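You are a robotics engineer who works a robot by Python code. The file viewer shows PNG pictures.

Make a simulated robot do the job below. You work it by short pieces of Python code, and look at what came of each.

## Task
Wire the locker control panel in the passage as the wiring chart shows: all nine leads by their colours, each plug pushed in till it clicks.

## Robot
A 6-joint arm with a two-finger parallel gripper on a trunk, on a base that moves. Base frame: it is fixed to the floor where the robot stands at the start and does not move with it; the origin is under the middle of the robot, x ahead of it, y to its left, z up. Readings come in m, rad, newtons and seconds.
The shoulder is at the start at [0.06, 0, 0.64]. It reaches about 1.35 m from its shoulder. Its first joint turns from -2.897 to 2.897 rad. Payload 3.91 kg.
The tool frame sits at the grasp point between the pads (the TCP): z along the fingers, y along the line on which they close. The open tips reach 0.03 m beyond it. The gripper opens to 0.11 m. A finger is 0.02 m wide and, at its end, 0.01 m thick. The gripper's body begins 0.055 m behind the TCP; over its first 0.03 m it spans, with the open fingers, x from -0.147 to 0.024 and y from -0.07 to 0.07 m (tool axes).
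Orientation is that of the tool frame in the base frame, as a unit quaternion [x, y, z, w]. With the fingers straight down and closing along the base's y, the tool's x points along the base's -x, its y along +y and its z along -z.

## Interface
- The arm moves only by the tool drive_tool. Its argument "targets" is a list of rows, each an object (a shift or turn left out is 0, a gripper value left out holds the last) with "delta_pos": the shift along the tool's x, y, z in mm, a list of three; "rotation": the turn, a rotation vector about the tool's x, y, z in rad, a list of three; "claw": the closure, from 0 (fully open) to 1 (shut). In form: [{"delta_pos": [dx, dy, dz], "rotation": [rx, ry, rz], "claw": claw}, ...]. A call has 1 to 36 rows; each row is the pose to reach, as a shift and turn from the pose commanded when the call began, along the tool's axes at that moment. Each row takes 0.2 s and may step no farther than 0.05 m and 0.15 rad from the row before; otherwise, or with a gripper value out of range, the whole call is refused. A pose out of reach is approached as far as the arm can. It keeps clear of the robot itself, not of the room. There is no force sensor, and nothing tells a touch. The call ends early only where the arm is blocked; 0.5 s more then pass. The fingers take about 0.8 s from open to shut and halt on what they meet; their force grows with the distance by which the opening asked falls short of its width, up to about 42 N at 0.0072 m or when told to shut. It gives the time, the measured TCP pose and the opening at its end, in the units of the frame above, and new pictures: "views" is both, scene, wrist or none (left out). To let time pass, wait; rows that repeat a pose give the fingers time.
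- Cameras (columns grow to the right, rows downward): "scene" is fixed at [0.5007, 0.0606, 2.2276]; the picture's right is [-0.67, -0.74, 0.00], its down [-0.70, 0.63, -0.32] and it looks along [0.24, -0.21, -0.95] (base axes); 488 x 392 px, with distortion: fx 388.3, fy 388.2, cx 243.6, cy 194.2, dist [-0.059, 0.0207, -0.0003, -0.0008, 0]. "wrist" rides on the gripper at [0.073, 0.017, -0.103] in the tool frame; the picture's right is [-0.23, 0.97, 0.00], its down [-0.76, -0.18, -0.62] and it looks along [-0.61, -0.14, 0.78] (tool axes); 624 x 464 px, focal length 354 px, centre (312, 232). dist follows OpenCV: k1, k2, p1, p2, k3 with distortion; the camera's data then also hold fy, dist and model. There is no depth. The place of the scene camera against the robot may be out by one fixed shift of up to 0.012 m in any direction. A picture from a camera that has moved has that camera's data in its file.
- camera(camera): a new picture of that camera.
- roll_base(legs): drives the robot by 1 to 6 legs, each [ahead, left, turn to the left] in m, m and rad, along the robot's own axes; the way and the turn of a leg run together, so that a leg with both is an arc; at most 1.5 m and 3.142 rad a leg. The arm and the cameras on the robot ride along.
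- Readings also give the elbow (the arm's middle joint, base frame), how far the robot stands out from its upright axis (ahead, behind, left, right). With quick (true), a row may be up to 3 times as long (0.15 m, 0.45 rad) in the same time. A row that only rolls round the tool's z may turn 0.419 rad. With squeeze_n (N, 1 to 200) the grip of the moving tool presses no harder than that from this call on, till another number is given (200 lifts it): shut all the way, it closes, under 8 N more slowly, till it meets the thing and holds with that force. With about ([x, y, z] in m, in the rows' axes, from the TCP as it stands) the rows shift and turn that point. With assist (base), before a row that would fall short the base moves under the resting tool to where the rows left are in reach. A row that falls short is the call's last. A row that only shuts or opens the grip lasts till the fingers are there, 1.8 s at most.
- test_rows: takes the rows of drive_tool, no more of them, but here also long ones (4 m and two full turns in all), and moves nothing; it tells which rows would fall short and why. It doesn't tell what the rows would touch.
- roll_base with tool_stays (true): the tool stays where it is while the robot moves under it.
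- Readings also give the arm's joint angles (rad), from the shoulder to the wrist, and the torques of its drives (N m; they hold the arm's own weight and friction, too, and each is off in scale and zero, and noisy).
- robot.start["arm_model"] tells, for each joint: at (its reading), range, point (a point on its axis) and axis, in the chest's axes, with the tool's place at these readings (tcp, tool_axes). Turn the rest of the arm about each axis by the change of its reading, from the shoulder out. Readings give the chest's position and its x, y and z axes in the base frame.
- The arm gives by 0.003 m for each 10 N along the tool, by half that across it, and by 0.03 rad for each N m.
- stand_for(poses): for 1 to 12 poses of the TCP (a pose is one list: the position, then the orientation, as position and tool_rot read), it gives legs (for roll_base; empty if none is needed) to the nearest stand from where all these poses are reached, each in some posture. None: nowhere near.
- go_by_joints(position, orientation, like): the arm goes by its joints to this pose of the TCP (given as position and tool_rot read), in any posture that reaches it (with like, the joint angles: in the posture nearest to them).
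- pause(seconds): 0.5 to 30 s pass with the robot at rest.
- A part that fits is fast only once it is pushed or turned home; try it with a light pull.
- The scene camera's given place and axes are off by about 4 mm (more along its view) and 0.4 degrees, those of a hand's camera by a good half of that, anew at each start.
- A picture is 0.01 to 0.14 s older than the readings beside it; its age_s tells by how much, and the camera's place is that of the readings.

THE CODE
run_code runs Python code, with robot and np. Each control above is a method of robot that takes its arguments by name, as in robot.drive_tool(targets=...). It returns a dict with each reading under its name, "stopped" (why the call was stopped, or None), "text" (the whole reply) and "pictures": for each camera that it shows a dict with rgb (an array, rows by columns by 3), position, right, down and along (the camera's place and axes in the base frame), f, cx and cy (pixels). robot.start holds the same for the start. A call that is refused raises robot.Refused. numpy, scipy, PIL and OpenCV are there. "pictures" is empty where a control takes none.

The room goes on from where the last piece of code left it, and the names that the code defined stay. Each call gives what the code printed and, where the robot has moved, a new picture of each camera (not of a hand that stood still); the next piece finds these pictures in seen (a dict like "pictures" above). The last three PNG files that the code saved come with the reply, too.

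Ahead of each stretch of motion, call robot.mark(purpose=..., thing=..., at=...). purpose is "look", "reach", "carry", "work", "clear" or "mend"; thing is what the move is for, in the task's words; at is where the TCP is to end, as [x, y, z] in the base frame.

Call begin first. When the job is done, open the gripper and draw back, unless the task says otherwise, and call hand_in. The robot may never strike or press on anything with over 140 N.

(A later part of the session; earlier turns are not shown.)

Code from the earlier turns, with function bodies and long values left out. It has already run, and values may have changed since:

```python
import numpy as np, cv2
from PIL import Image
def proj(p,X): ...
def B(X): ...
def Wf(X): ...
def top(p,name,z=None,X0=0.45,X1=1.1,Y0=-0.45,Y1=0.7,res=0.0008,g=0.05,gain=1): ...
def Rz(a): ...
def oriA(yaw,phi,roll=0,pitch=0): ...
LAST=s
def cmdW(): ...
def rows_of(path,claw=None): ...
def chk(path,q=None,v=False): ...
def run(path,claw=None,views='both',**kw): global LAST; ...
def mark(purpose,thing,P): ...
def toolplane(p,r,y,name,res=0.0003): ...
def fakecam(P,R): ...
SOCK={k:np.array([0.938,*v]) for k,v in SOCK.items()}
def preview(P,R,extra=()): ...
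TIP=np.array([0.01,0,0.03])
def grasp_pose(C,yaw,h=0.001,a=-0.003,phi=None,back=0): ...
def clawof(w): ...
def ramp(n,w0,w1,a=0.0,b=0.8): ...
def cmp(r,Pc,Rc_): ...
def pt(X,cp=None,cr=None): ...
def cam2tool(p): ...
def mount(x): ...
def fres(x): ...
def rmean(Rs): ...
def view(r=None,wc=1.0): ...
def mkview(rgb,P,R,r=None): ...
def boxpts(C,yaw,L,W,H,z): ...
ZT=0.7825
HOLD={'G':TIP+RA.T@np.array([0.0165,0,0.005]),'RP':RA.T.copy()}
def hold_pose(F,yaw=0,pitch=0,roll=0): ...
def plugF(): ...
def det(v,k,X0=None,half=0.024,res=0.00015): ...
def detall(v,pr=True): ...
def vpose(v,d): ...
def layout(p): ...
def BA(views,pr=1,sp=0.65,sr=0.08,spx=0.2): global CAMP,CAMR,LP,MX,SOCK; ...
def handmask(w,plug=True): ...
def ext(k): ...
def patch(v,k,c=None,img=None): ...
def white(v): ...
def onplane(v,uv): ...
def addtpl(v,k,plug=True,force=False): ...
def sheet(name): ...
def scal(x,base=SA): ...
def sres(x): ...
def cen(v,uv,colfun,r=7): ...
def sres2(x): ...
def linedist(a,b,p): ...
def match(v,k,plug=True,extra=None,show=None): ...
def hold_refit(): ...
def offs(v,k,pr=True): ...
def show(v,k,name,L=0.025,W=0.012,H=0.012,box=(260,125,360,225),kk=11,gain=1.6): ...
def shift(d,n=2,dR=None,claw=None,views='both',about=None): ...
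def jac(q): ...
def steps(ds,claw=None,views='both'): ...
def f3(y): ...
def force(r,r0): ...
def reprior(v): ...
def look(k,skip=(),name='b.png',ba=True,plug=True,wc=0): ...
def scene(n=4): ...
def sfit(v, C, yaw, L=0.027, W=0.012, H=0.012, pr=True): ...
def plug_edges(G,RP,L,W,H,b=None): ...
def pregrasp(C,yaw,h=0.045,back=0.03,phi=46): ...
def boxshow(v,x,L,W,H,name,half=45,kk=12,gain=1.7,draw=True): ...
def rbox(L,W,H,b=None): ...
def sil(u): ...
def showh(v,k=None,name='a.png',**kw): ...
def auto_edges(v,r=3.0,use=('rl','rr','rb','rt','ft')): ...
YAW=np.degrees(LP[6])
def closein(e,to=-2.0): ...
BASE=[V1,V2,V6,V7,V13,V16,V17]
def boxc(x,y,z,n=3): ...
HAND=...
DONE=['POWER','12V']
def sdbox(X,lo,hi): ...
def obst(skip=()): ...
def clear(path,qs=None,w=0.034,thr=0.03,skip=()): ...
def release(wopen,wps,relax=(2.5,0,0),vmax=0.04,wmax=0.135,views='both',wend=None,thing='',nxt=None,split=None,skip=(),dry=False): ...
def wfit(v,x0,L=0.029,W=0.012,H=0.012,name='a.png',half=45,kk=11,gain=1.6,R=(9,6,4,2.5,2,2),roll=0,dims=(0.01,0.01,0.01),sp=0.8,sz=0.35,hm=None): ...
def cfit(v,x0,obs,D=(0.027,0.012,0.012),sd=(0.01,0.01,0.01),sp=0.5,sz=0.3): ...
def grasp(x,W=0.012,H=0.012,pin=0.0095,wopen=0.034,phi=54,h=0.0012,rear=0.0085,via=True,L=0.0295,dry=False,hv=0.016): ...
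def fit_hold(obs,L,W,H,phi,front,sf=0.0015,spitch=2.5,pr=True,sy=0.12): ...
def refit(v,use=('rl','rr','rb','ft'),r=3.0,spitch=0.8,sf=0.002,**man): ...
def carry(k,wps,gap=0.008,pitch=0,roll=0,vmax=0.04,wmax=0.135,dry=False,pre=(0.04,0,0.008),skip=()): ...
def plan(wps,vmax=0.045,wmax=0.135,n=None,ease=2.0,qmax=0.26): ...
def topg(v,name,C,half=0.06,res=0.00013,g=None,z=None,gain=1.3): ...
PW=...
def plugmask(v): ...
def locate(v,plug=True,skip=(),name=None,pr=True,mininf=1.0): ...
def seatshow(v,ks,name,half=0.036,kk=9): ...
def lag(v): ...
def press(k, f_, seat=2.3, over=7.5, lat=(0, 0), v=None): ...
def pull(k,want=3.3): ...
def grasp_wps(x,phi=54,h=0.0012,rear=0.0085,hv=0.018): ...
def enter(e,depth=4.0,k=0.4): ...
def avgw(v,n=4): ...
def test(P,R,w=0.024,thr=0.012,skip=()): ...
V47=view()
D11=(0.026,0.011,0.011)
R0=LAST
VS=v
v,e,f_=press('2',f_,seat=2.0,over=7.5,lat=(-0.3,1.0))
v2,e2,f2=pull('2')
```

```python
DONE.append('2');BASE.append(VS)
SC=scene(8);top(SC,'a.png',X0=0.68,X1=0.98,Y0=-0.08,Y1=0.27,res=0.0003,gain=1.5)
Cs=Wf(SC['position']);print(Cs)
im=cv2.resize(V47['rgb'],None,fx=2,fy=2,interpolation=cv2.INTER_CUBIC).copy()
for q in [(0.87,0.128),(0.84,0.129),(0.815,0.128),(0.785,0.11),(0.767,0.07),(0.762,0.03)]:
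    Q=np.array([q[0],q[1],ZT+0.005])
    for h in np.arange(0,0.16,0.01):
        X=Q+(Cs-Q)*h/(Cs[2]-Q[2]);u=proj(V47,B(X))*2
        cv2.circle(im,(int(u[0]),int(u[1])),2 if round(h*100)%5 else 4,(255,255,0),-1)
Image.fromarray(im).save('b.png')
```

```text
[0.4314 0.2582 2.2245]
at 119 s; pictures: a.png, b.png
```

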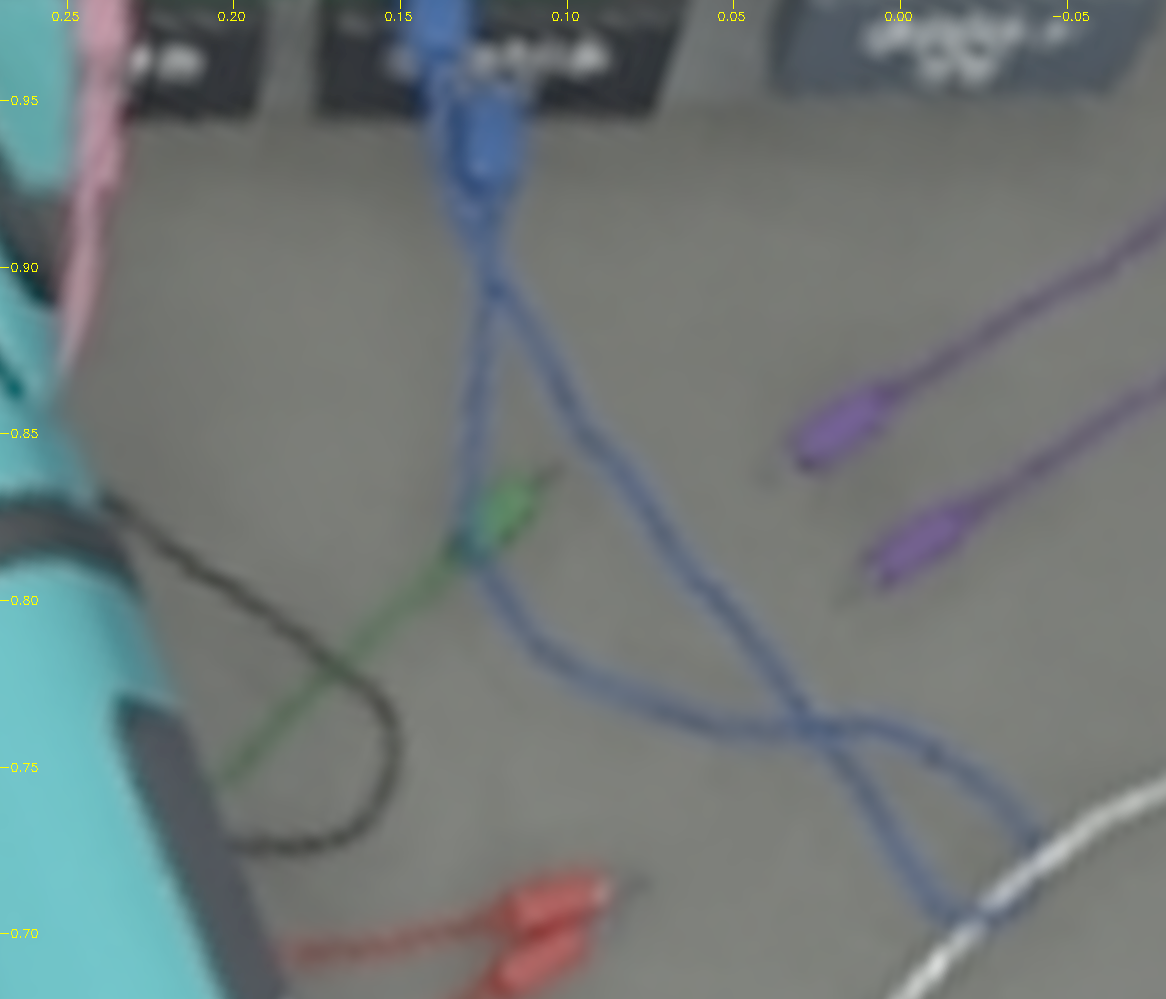

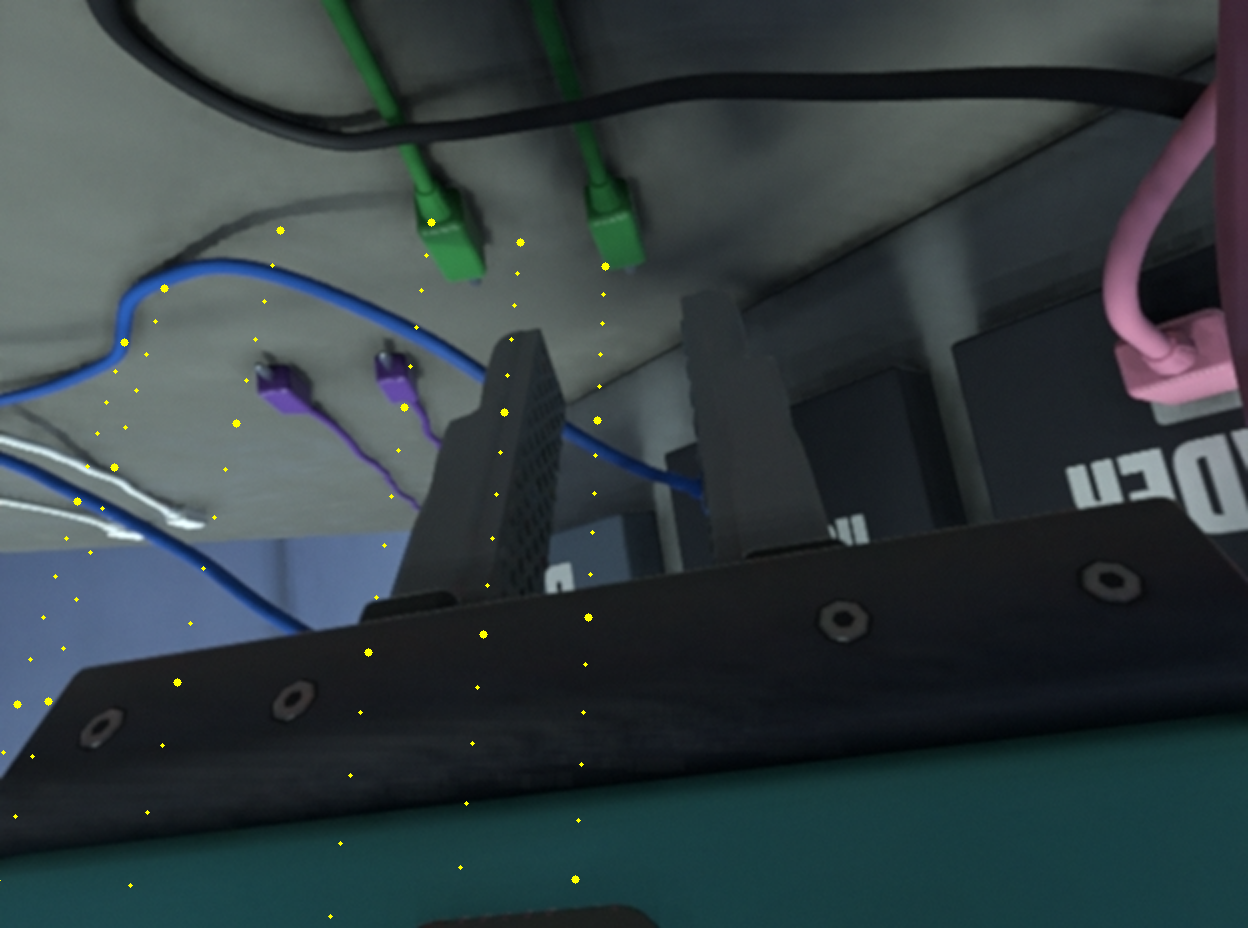

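```python
print(PW)
P,R=cmdW()
w1=(P+[-0.035,0,0.012],R);w2=(P+[-0.075,-0.055,0.0],oriA(-10,42))
pa=release(0.024,[w1,w2],relax=(3.0,0.6,0.6),skip=['2'],dry=True)
g2=np.array([0.8225,0.1245,-48.0])
for phi in(38,41):
    Pg,Rg=grasp_pose(g2[:2],g2[2],h=0.001,a=-0.0045,phi=phi)
    pp=[grasp_pose(g2[:2],g2[2],h=0.045,a=-0.06,phi=phi),grasp_pose(g2[:2],g2[2],h=0.005,a=-0.032,phi=phi),(Pg,Rg)]
    qs=chk(pp);clear(pp,qs,w=0.024)
    print('cam low',(Pg+HAND['cam']@Rg.T)[:,2].min()-ZT, (Pg+HAND['cam']@Rg.T).mean(0))
```

```text
{'POWER': (0.012, 0.012), '12V': (0.012, 0.012), 'ROUTER': (0.015, 0.013), 'NET': (0.015, 0.013), 'READER': (0.016, 0.0105), 'SCAN': (0.016, 0.0105)}
rows 7 min margin 1.031 max dq 0.10 end [ 0.0303  0.1327  0.      1.5343 -0.4755  0.88    0.7489]
clear [(5.5, 'fingers', 'board', 0), (18.7, 'gopro', 'box', 0)]
rows 3 min margin 0.738 max dq 1.07 end [ 0.1153  0.2681  0.      1.8077 -0.7802  0.9156  1.5779]
clear [(1.0, 'fingers', 'table', 2)]
cam low 0.055346067255673925 [0.7379 0.2468 0.8532]
rows 3 min margin 0.722 max dq 1.12 end [ 0.1026  0.267   0.      1.8241 -0.8544  0.9153  1.6418]
clear [(1.0, 'fingers', 'table', 2)]
cam low 0.0482010979917622 [0.7356 0.2494 0.8457]
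at 119 s; pictures: none, as the robot has not moved
```

```python
mark('clear','green lead, first plug',w2[0])
release(0.024,[w1,w2],relax=(3.0,0.6,0.6),skip=['2'])
v=view();locate(v,False);VIEWS=BASE+[v];BA(VIEWS);V51=avgw(v)
PW.update({k:(0.011,0.011) for k in '123456ABCDEF'})
seatshow(V51,['2'],'a.png',kk=12)
```

```text
rows 7 min margin 1.031 max dq 0.10 end [ 0.0303  0.1327  0.      1.5343 -0.4755  0.88    0.7489]
clear [(5.5, 'fingers', 'board', 0), (18.7, 'gopro', 'box', 0)]
t 121.1 P [0.8148 0.2531 1.061 ] err mm [-0.9513  2.0614 -1.3547] rot err deg [ 0.0661  0.0266 -0.0368] w 0.0237
D det [-1.7 -0. ]; E det [-1.9 -0.5]; F det [-2.  -1.1]; 1 det [-0.1 -0.1]; 2 tpl [-0.2 -0. ] inf 9 bad 0.01; 4 det [-0.6  0. ]; 12V tpl [-0.2 -0.3] inf 24 bad 0.15; SCAN tpl [-0.6 -0.5] inf 16 bad 0.15; NET tpl [-1.  -0.4] inf 15 bad 0.01; READER tpl [-0.6 -0.8] inf 16 bad 0.17; ROUTER tpl [-1.2 -0.9] inf 26 bad 0.00
layout [ 927.3  244.6 1062.7 1036.7  959.7  855.7    6.1    0.1] sd [0.7 0.3 0.3 0.3 0.3 0.3 1.4 0.5]
mount [ 0.88  1.62  1.39  0.04 -0.08  0.16  0.88] [0.37 0.26 0.65 0.06 0.05 0.05 0.22] chi2 61 145
[ 0.88  0.14 -0.14  0.01 -0.05  0.05] {'D': (-0.1, 0.1), 'E': (0.0, 0.1), 'F': (0.1, 0.0), '1': (-0.0, 0.1), '2': (-0.1, -0.0), '4': (-0.0, -0.1), '12V': (0.0, -0.1), 'SCAN': (0.1, 0.1), 'NET': (0.0, -0.1), 'READER': (-0.0, -0.0), 'ROUTER': (0.1, -0.1)}
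at 121 s; pictures: scene, wrist, a.png
```

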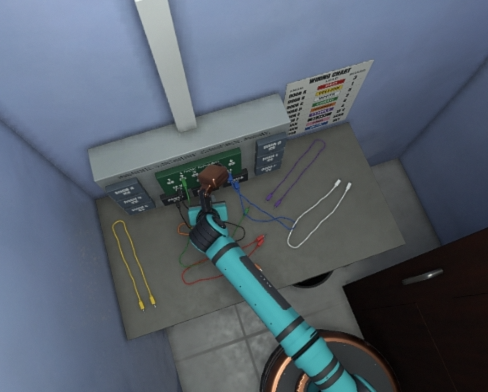

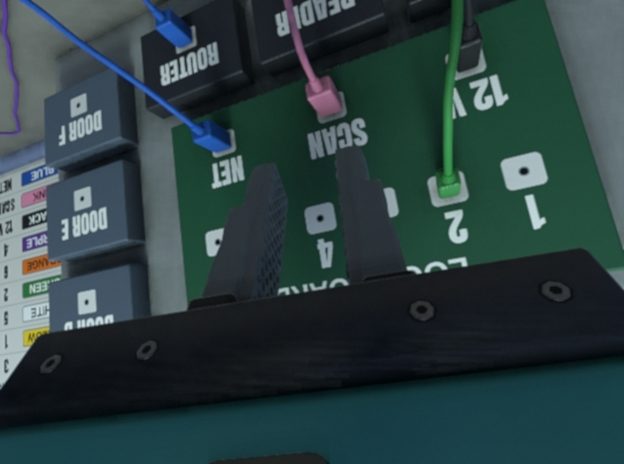

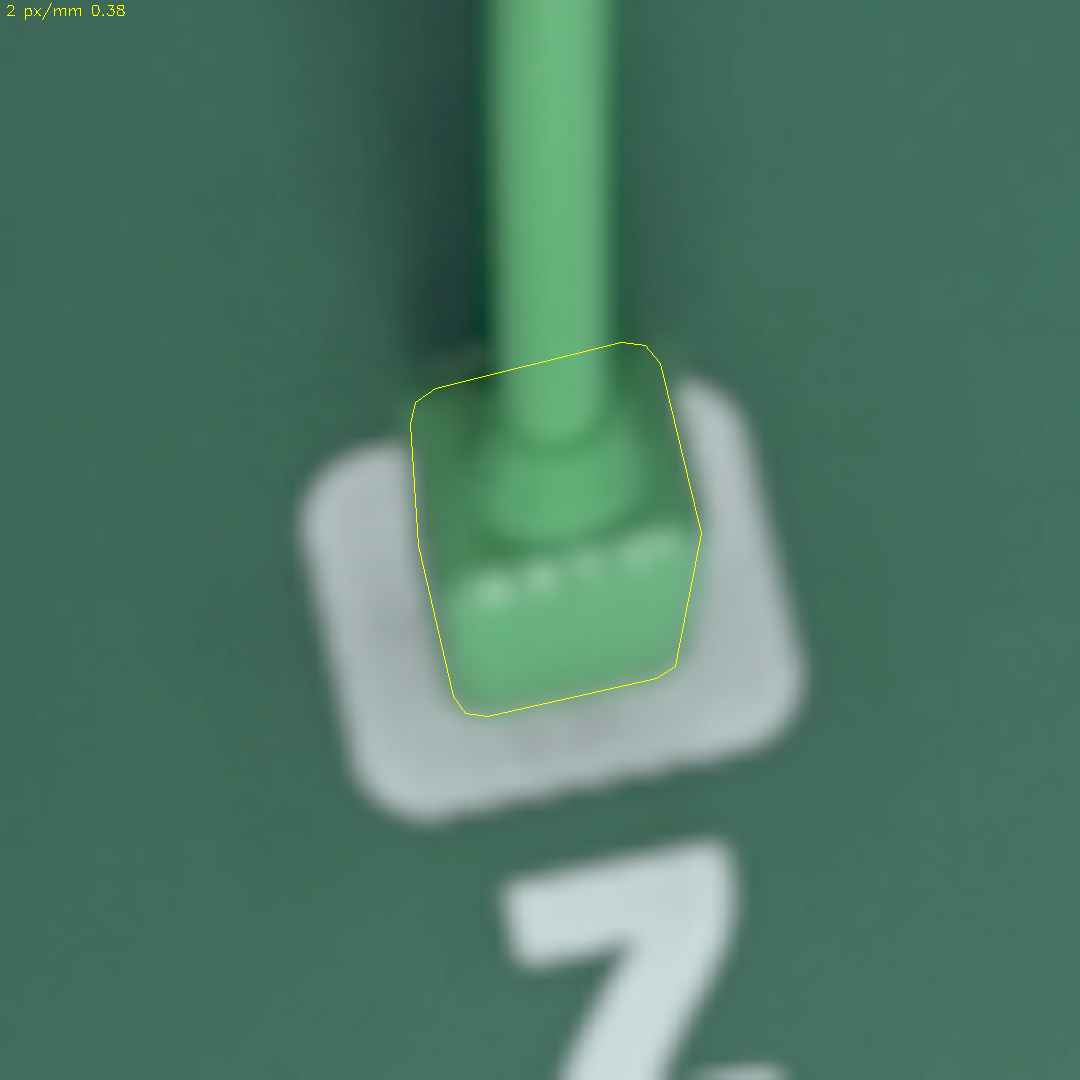

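```python
BASE.append(v)
Pp,Rp=grasp_pose(g2[:2],g2[2],h=0.035,a=-0.047,phi=39)
pa=plan([(Pp+[-0.005,0.025,0.11],oriA(-33,39)),(Pp,Rp)],vmax=0.04)
qs=chk(pa);c=clear(pa,qs,w=0.024)
assert not c or c[0][0]>10
mark('reach','green lead, second plug',grasp_pose(g2[:2],g2[2],h=0.001,a=-0.0045,phi=39)[0])
run(pa);V52=avgw(view())
boxshow(V52,g2,0.026,0.011,0.011,'a.png')
```

```text
rows 9 min margin 0.753 max dq 0.15 end [ 0.0547  0.2192  0.      1.8124 -0.7786  0.9852  1.5991]
clear []
t 123.5 P [0.783  0.1674 0.8473] err mm [-0.5862 -0.2804  0.1924] rot err deg [ 0.335  -0.0444  0.1846] w 0.0237
at 124 s; pictures: scene, wrist, a.png
```

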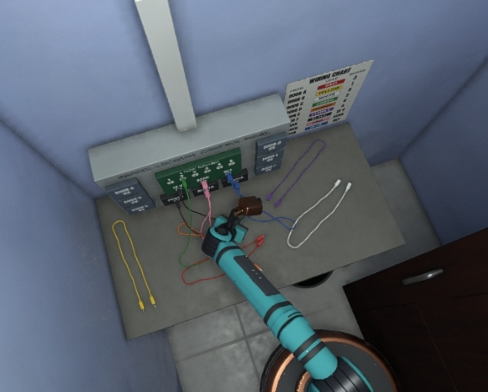

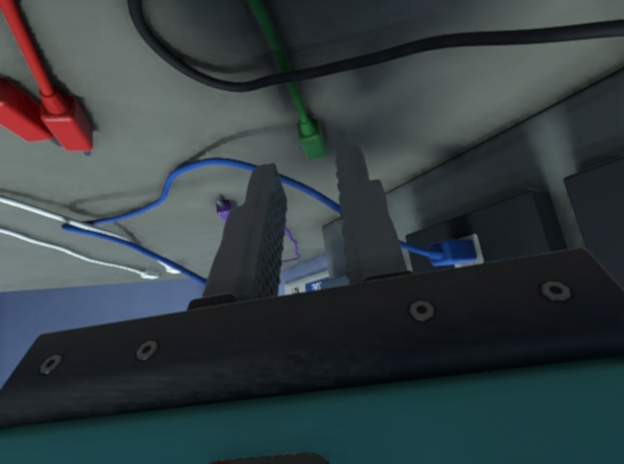

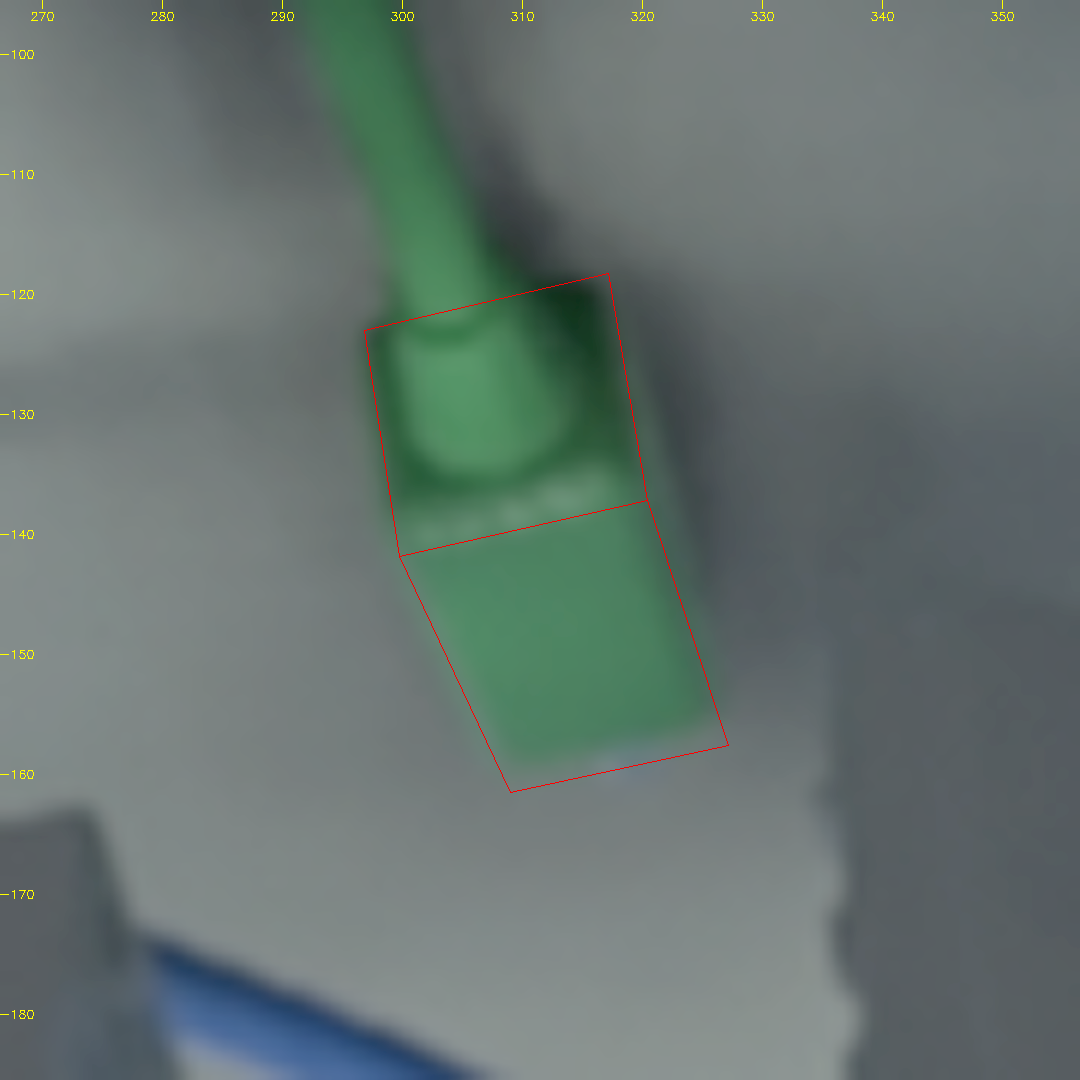

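```python
LJ=0.029
def jgrasp(x,phi,pre,wopen=0.024,h=0.0006,a=-0.0035,close=True,dry=False,vmax=0.02,yaw=None):
    yaw=x[2] if yaw is None else yaw
    wp=[grasp_pose(x[:2],yaw,h=hh,a=aa,phi=pp) for aa,hh,pp in pre]+[grasp_pose(x[:2],yaw,h=h,a=a,phi=phi)]
    pa=plan(wp,vmax=vmax,wmax=0.09);qs=chk(pa);c=clear(pa,qs,w=wopen,thr=0.02)
    if dry: return pa
    assert all(q[0]>3 for q in c if q[1:3]!=('fingers','table'))
    run(pa+([pa[-1]] if close else []),[clawof(wopen)]*len(pa)+([1.0] if close else []))
    R0_=oriA(0,phi).T;fr=LJ/2-a
    HOLD.update(G=TIP+R0_@[fr,0,0.0055-h-0.001],RP=R0_,pin=0.014,phi=phi,L=LJ,W=0.011,H=0.011,front=fr)
    return avgw(view())
x2=cfit(V52,g2,dict(rb0=(296.3,122.8),rb1=(317.3,118),rt0=(299,141),rt1=(320,136),ft0=(308.5,160),ft1=(326.5,156)),D=D11)
V53=jgrasp(x2,39,[(-0.040,0.014,39),(-0.029,0.0045,39)],a=-0.004,vmax=0.016)
showh(V53,None,'a.png',gain=2.0)
```

```text
corner fit [821.9 125.1 -48.   -0.2   0.5  26.   11.   11. ] max res 0.7 shift mm [-0.6  0.6]
rows 6 min margin 0.733 max dq 0.02 end [ 0.1106  0.2677  0.      1.8139 -0.8053  0.9153  1.6007]
clear [(0.6, 'fingers', 'table', 5)]
t 125.6 P [0.8118 0.137  0.8121] err mm [-0.0239  0.7483 -0.6076] rot err deg [ 0.2978 -0.0365  0.3158] w 0.0109
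at 126 s; pictures: scene, wrist, a.png
```

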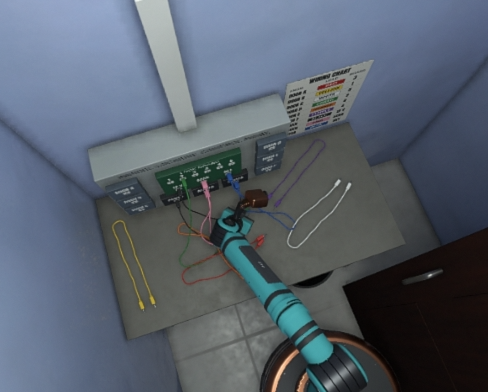

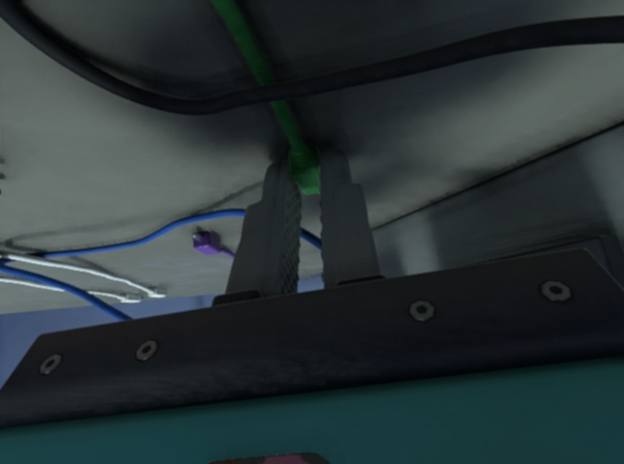

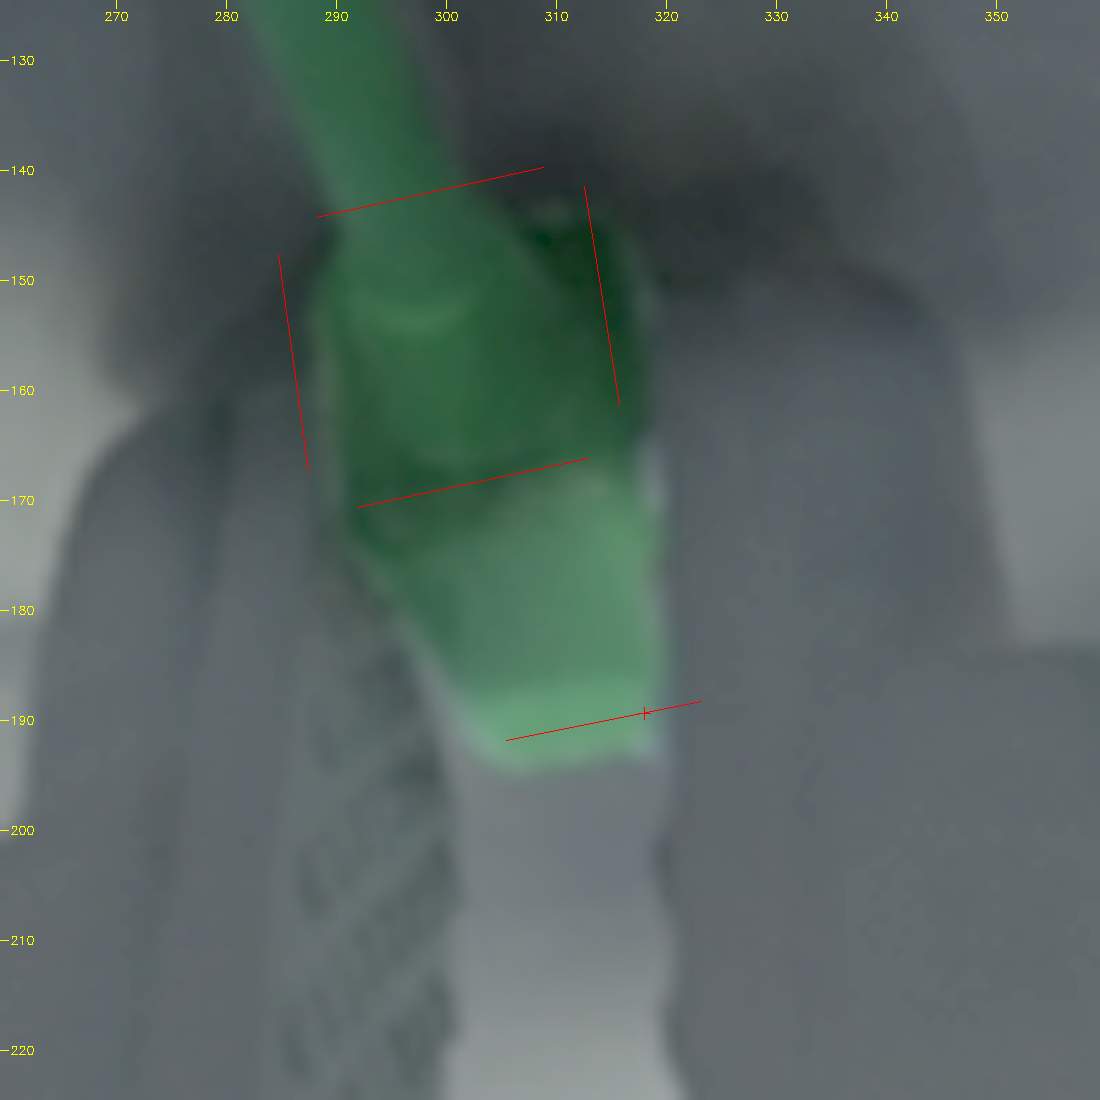

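```python
o=refit(V53,use=(),rl=[(288.2,155),(290.8,171)],ft=[(307,194.8),(315,193.6)],rb=[(304,144),(311,142.6)],rr=[(315.5,147),(316.5,152)],spitch=0.8)
showh(V53,None,'a.png',gain=2.0)
F=plugF();d=Rz(x2[2])[:,0];print(F)
wps=[hold_pose(F-0.024*d+[0,0,0.014],-48,0),hold_pose(F-0.05*d+[0,0,0.075],-42,0),hold_pose([0.805,0.10,0.98],-24,0),hold_pose([0.83,0.035,1.055],-8,0)]
pa=carry('D',wps,dry=True)
qs=chk(pa,v=True)
```

```text
hold front,y,up,pitch [21.8   0.18  4.4  -1.33] [0.93 0.11 0.35 0.57] res [-0.4 -1.  -0.1  1.  -1.  -0.8 -0.9 -1.2]
[0.8339 0.112  0.7875]
rows 13 min margin 0.747 max dq 0.25 end [ 0.4486  0.1705  0.      1.4203  0.0341  0.8942 -0.056 ]
clear [(4.6, 'fingers', 'table', 0), (5.2, 'fingers', 'doorsR', 13)]
[[ 0.112   0.258   0.      1.819  -0.798   0.909   1.595 ]
 [ 0.101   0.26    0.      1.814  -0.789   0.9277  1.5944]
 [ 0.0779  0.2313  0.      1.812  -0.754   0.9559  1.5695]
 [ 0.0608  0.1853  0.      1.8032 -0.7281  0.9691  1.4871]
 [ 0.0693  0.1462  0.      1.778  -0.69    0.9624  1.3568]
 [ 0.1022  0.1072  0.      1.7572 -0.6361  0.9359  1.1957]
 [ 0.1471  0.0719  0.      1.7364 -0.5634  0.9052  1.0148]
 [ 0.1987  0.0431  0.      1.7094 -0.468   0.8798  0.8123]
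 [ 0.2578  0.0303  0.      1.668  -0.354   0.8671  0.5974]
 [ 0.3248  0.0335  0.      1.6163 -0.2225  0.8657  0.3681]
 [ 0.4001  0.0546  0.      1.5604 -0.0696  0.8723  0.1139]
 [ 0.4507  0.1061  0.      1.4852  0.0358  0.8938 -0.0588]
 [ 0.4491  0.1548  0.      1.4347  0.0345  0.8956 -0.0566]
 [ 0.4486  0.1705  0.      1.4203  0.0341  0.8942 -0.056 ]]
rows 13 min margin 0.747 max dq 0.25 end [ 0.4486  0.1705  0.      1.4203  0.0341  0.8942 -0.056 ]
at 126 s; pictures: a.png
```

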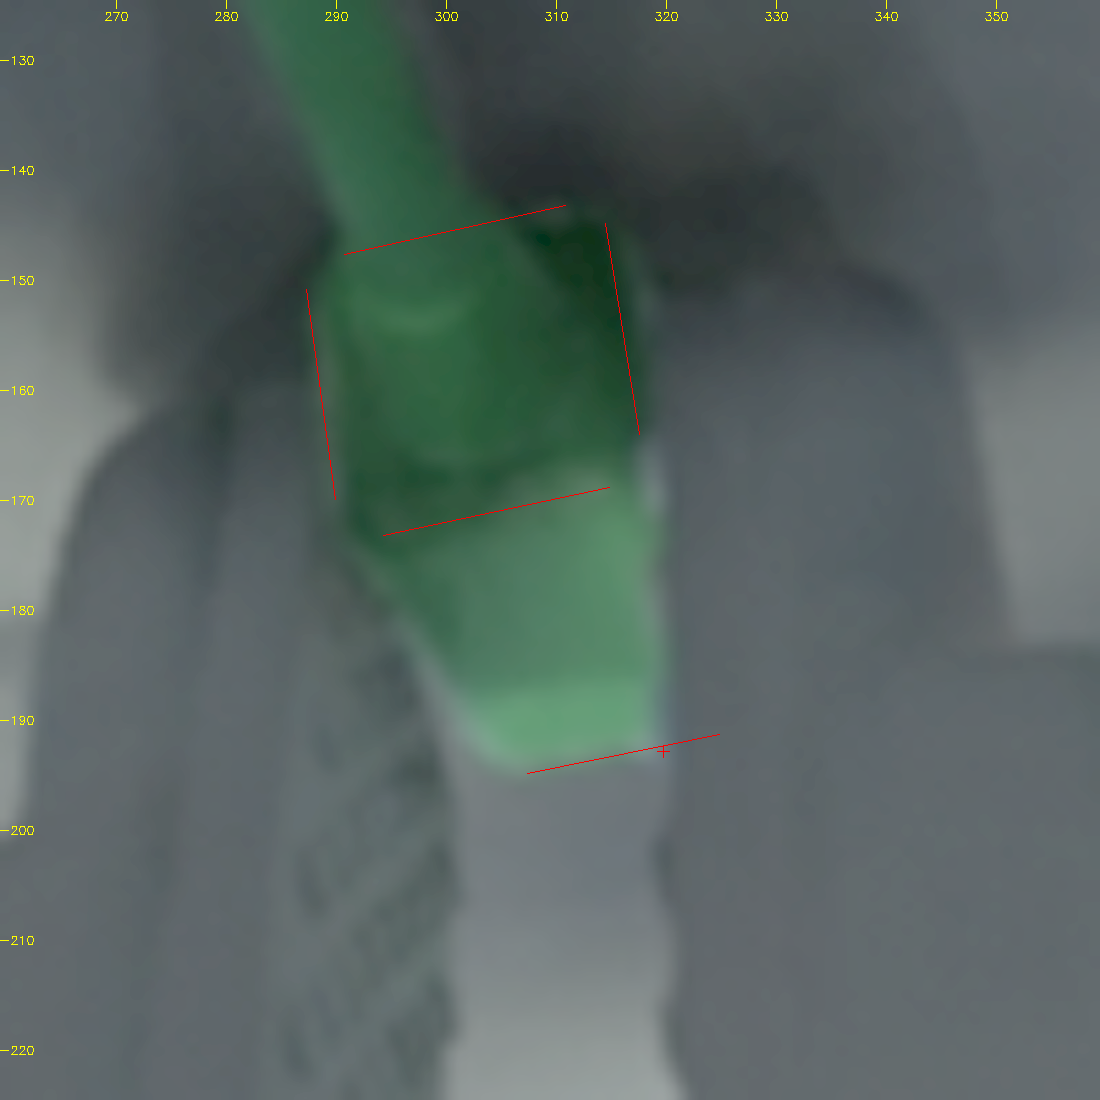

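```python
AIM=np.array([0.1,0.7])
mark('carry','green lead, second plug to DOOR D',hold_pose(SOCK['D']-[0.022,0,0],YAW)[0])
carry('D',wps,vmax=0.035)
VIEWS=BASE.copy();v,e,f_,ang=look('D',wc=1,name=None);R0=LAST;VS=v
showh(avgw(v),'D','a.png')
SC=scene(6);top(SC,'c.png',X0=0.5,X1=1.1,Y0=-0.15,Y1=0.5,res=0.0006,gain=1.4)
```

```text
rows 15 min margin 0.747 max dq 0.22 end [ 0.4487  0.1706  0.      1.4197  0.0342  0.8948 -0.0562]
clear [(3.4, 'fingers', 'table', 0), (5.2, 'fingers', 'doorsR', 15)]
t 129.2 P [ 0.8734 -0.002   1.0898] err mm [-1.0349 -1.2918  0.4508] rot err deg [-0.0248  0.0187  0.0258] w 0.0109
D tpl [-0.1 -0.3] inf 1 bad 0.14; E tpl [ 0.2 -0.8] inf 18 bad 0.40 REJ; 6 det [ 1.1 -0.8]; NET tpl [ 1.5 -1.2] inf 5 bad 0.01
layout [ 927.1  244.6 1062.8 1036.7  959.8  855.8    5.4   -0.1] sd [0.7 0.2 0.3 0.3 0.3 0.3 1.3 0.4]
mount [ 0.98  1.8   1.36  0.1  -0.11  0.18  0.9 ] [0.37 0.24 0.63 0.06 0.05 0.05 0.22] chi2 71 151
[ 0.89 -0.03  0.02 -0.04 -0.04 -0.06] {'D': (0.1, -0.1), '6': (0.2, 0.2), 'NET': (-0.3, -0.1)}
tau [1.03, -34.81, 0.71, -20.43, -0.09, -1.41, 0.28]
D tip mm [-7.52 -0.55  0.79] front mm [-21.52  -0.53   0.78] yaw,pitch,roll [-0.07 -0.06 -0.04] pose-cmd [ 0.1  -0.7   0.22]
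at 129 s; pictures: scene, wrist, a.png, c.png
```

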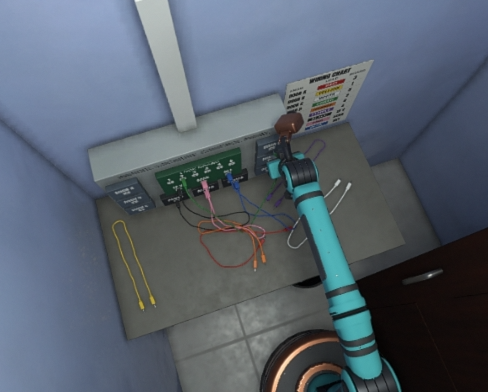

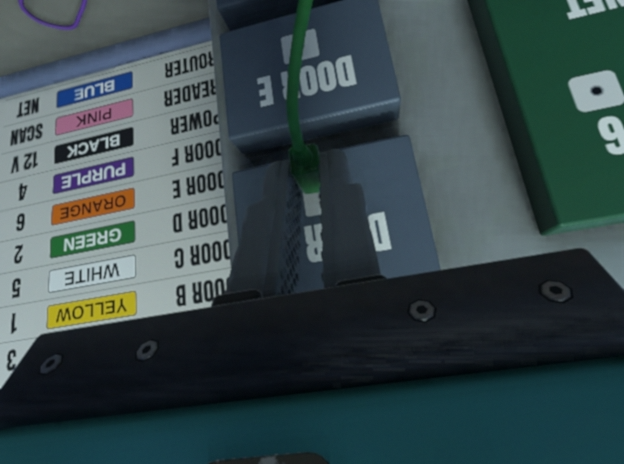

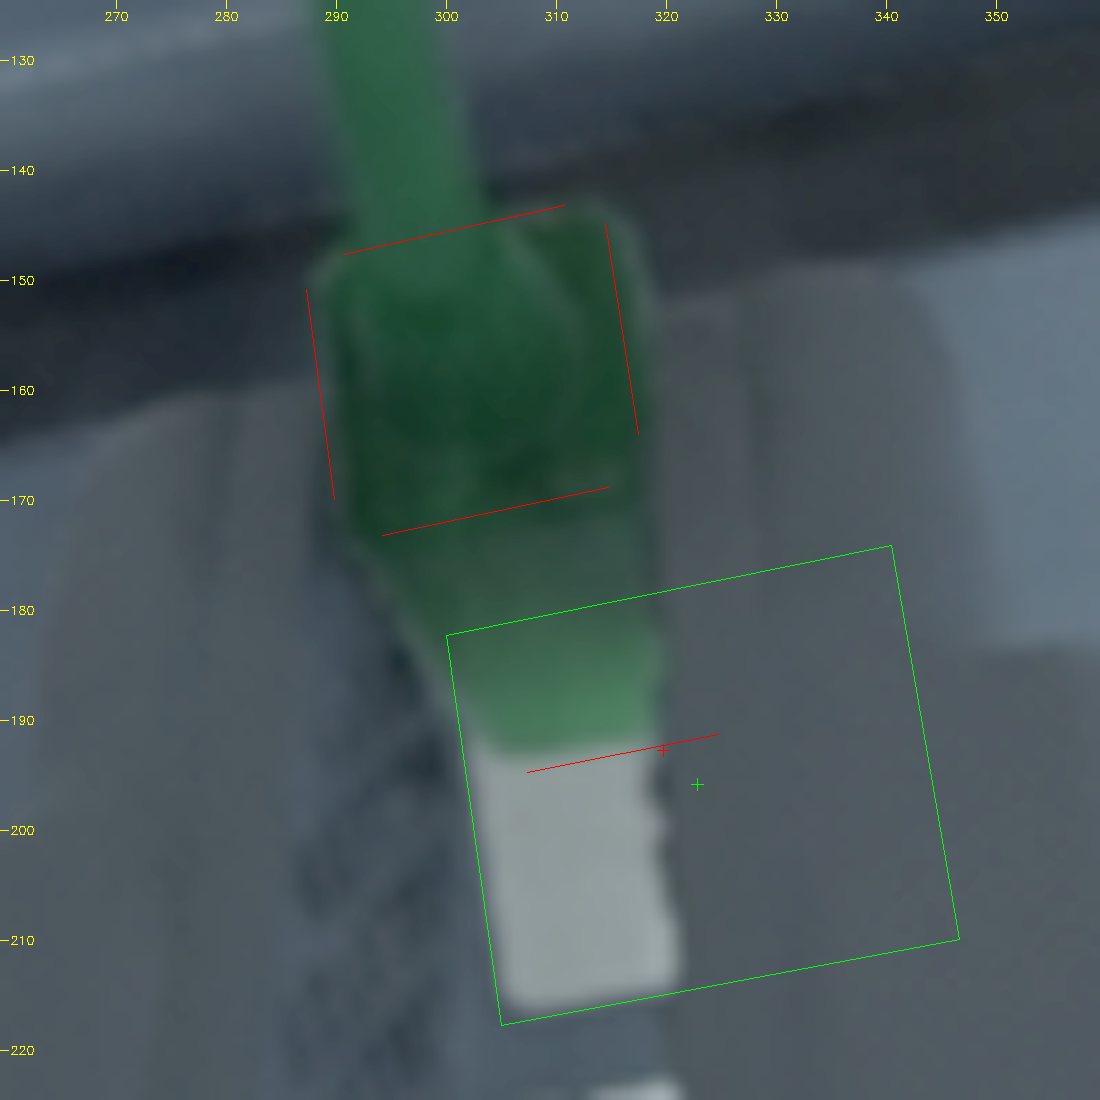

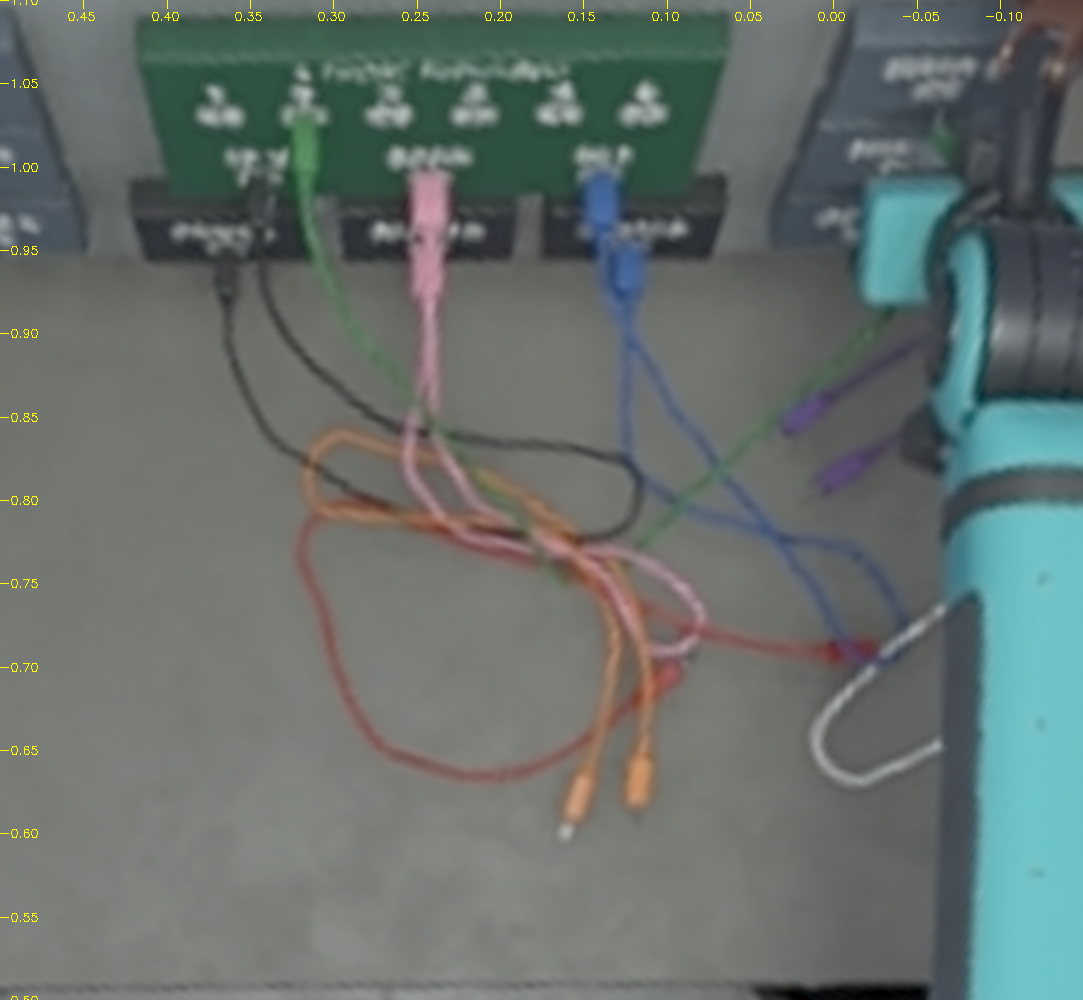

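```python
Va=avgw(VS)
o=refit(Va,use=(),rl=[(288.2,155),(290.8,171)],ft=[(307,193.9),(315,192.5)],rb=[(304,144),(311,142.6)],rr=[(315.5,147),(316.5,152)],spitch=0.8)
e,f_,ang=offs(VS,'D')
AIM=np.array([0.3,0.5])
mark('work','green lead, second plug into DOOR D',hold_pose(SOCK['D'],YAW)[0])
enter(e,7.5)
v,e,f_,ang=look('D',name=None);print('F',np.round(force(LAST,R0),1))
showh(avgw(v),'D','a.png')
```

```text
hold front,y,up,pitch [22.33  0.16  3.77 -0.75] [0.94 0.11 0.35 0.57] res [-0.2 -0.8 -0.   0.6 -0.6 -0.4 -0.9 -1.2]
D tip mm [-7.01 -0.57  0.01] front mm [-21.01  -0.55   0.14] yaw,pitch,roll [-0.07  0.52 -0.04] pose-cmd [ 0.1  -0.7   0.22]
cmd [14.51  0.59  0.58]
t 131.4 P [ 0.8872 -0.0002  1.0897] err mm [-1.8279 -0.1339 -0.2291] rot err deg [-0.1971  0.1308  0.1102] w 0.0109
E tpl [ 0.9 -2. ] inf 19 bad 0.35 REJ; 6 tpl [ 1.5 -1.6] inf 8 bad 0.00
layout [ 926.8  244.6 1062.8 1036.7  959.8  855.8    4.9   -0. ] sd [0.7 0.2 0.3 0.3 0.3 0.3 1.2 0.4]
mount [ 1.07  1.89  1.14  0.12 -0.11  0.21  0.97] [0.36 0.24 0.62 0.06 0.05 0.05 0.22] chi2 75 153
[ 0.88 -0.52  0.76  0.02 -0.02 -0.03] {'6': (-0.0, 0.0)}
tau [-1.27, -32.84, 0.58, -19.87, 0.41, -1.63, 0.11]
D tip mm [ 7.03  0.56 -0.36] front mm [-6.97  0.55 -0.2 ] yaw,pitch,roll [ 0.04  0.66 -0.09] pose-cmd [-0.73 -0.16 -0.63]
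F [-2.3 -2.7  1.2]
at 132 s; pictures: scene, wrist, a.png
```

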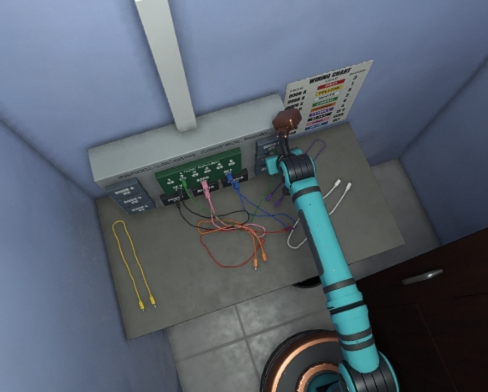

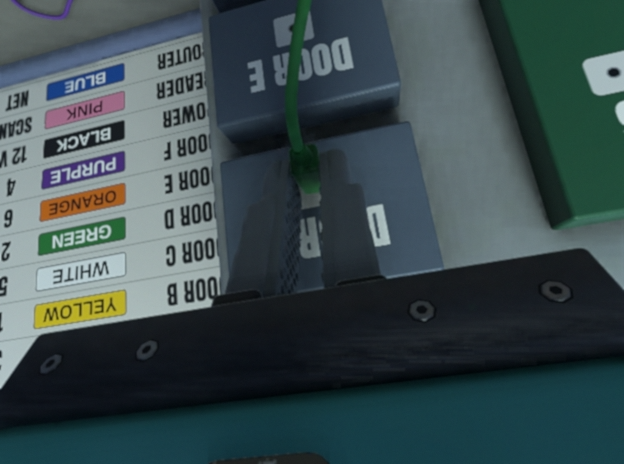

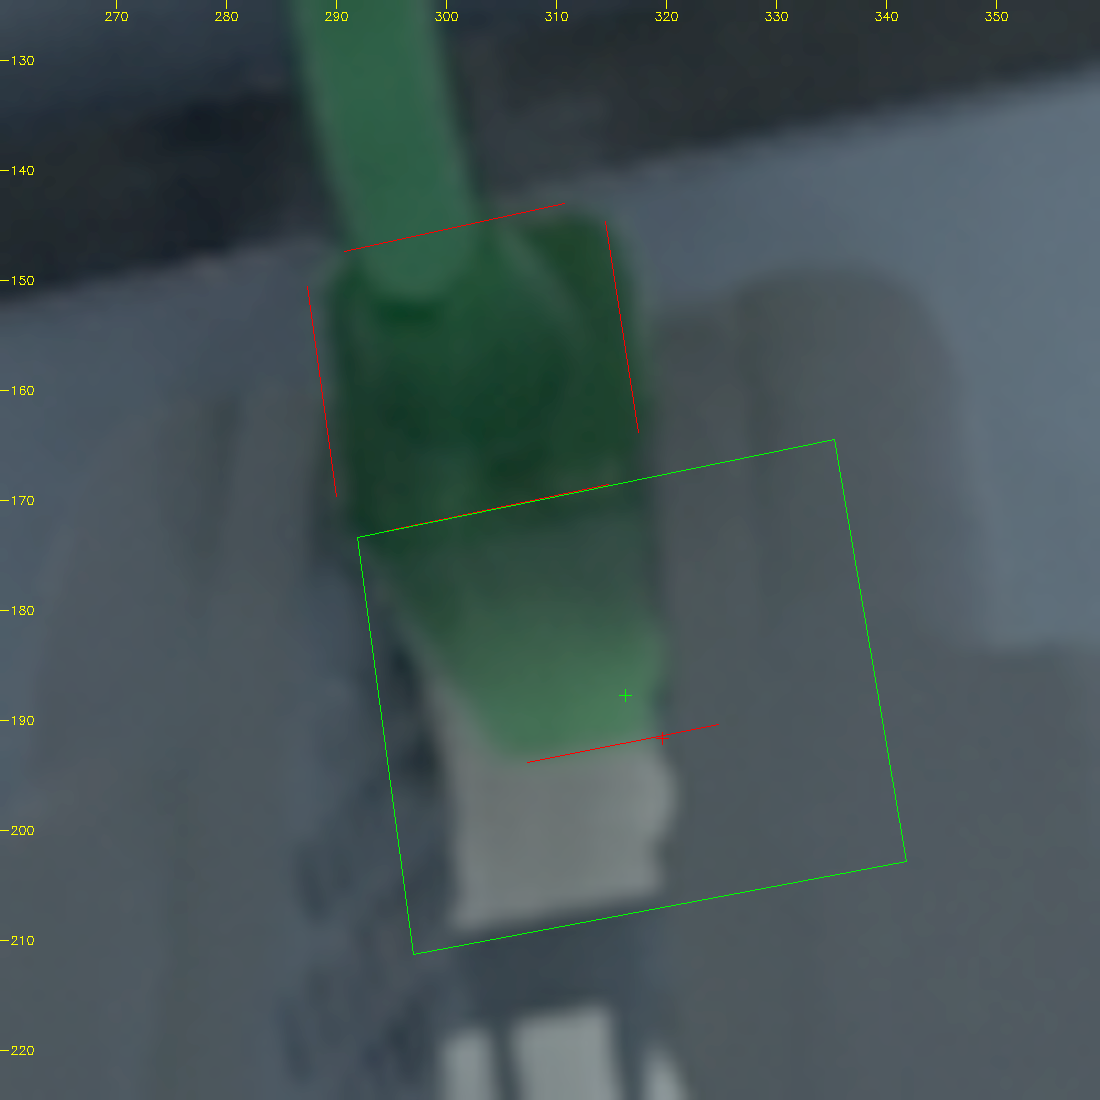

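```python
VIEWS=BASE.copy()+[VIEWS[-1]]
v,e,f_=press('D',f_,seat=0.8,over=7.5)
showh(avgw(v),'D','a.png')
if f_[0]>-0.0025 and force(LAST,R0)[0]<-15: 
    v2,e2,f2=pull('D')
    showh(avgw(v2),'D','b.png')
```

```text
press 15.3
t 133.1 P [ 0.8961 -0.0009  1.0914] err mm [-8.2038 -0.9949  1.4709] rot err deg [-0.3649  1.2804 -0.1332] w 0.0109
E tpl [-0.4 -0.3] inf 25 bad 0.27; 6 tpl [-0.   0.2] inf 4 bad 0.00
layout [ 926.9  244.6 1062.7 1036.7  959.7  855.7    4.8    0.2] sd [0.7 0.2 0.3 0.3 0.3 0.3 1.2 0.5]
mount [ 0.97  1.83  1.15  0.09 -0.08  0.21  0.95] [0.36 0.24 0.62 0.06 0.05 0.05 0.22] chi2 68 151
[ 0.44  0.29 -0.29 -0.03 -0.02  0.02] {'E': (0.0, 0.0), '6': (-0.0, -0.0)}
tau [-1.2, -29.38, 0.43, -27.23, 0.9, -7.52, 0.0]
D tip mm [14.59  0.28 -0.05] front mm [0.6  0.29 0.39] yaw,pitch,roll [-0.03  1.79 -0.28] pose-cmd [-7.89 -0.35  0.46]
F [-26.3  -3.4  -5.5]
pull -11.7
t 134.1 P [ 0.8959 -0.0004  1.0902] err mm [ 3.2462 -0.3882  0.2709] rot err deg [-0.2843 -0.1471 -0.1816] w 0.0107
E tpl [0.1 0.3] inf 24 bad 0.28; 6 tpl [0.2 0.4] inf 3 bad 0.01
layout [ 927.   244.6 1062.8 1036.8  959.8  855.8    4.8    0.2] sd [0.7 0.2 0.3 0.3 0.3 0.3 1.1 0.4]
mount [ 0.95  1.83  1.21  0.1  -0.08  0.21  0.94] [0.36 0.23 0.6  0.06 0.05 0.05 0.21] chi2 68 155
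[ 0.04 -0.11 -0.32 -0.01  0.   -0.  ] {'E': (0.0, -0.0), '6': (-0.0, -0.0)}
tau [-0.49, -36.26, 1.0, -19.1, 0.8, -0.42, -0.1]
D tip mm [14.18  0.17  0.12] front mm [0.18 0.19 0.22] yaw,pitch,roll [-0.11  0.39 -0.23] pose-cmd [ 2.77 -0.37 -0.48]
F [ 4.6 -4.   0.8]
at 134 s; pictures: scene, wrist, a.png, b.png
```

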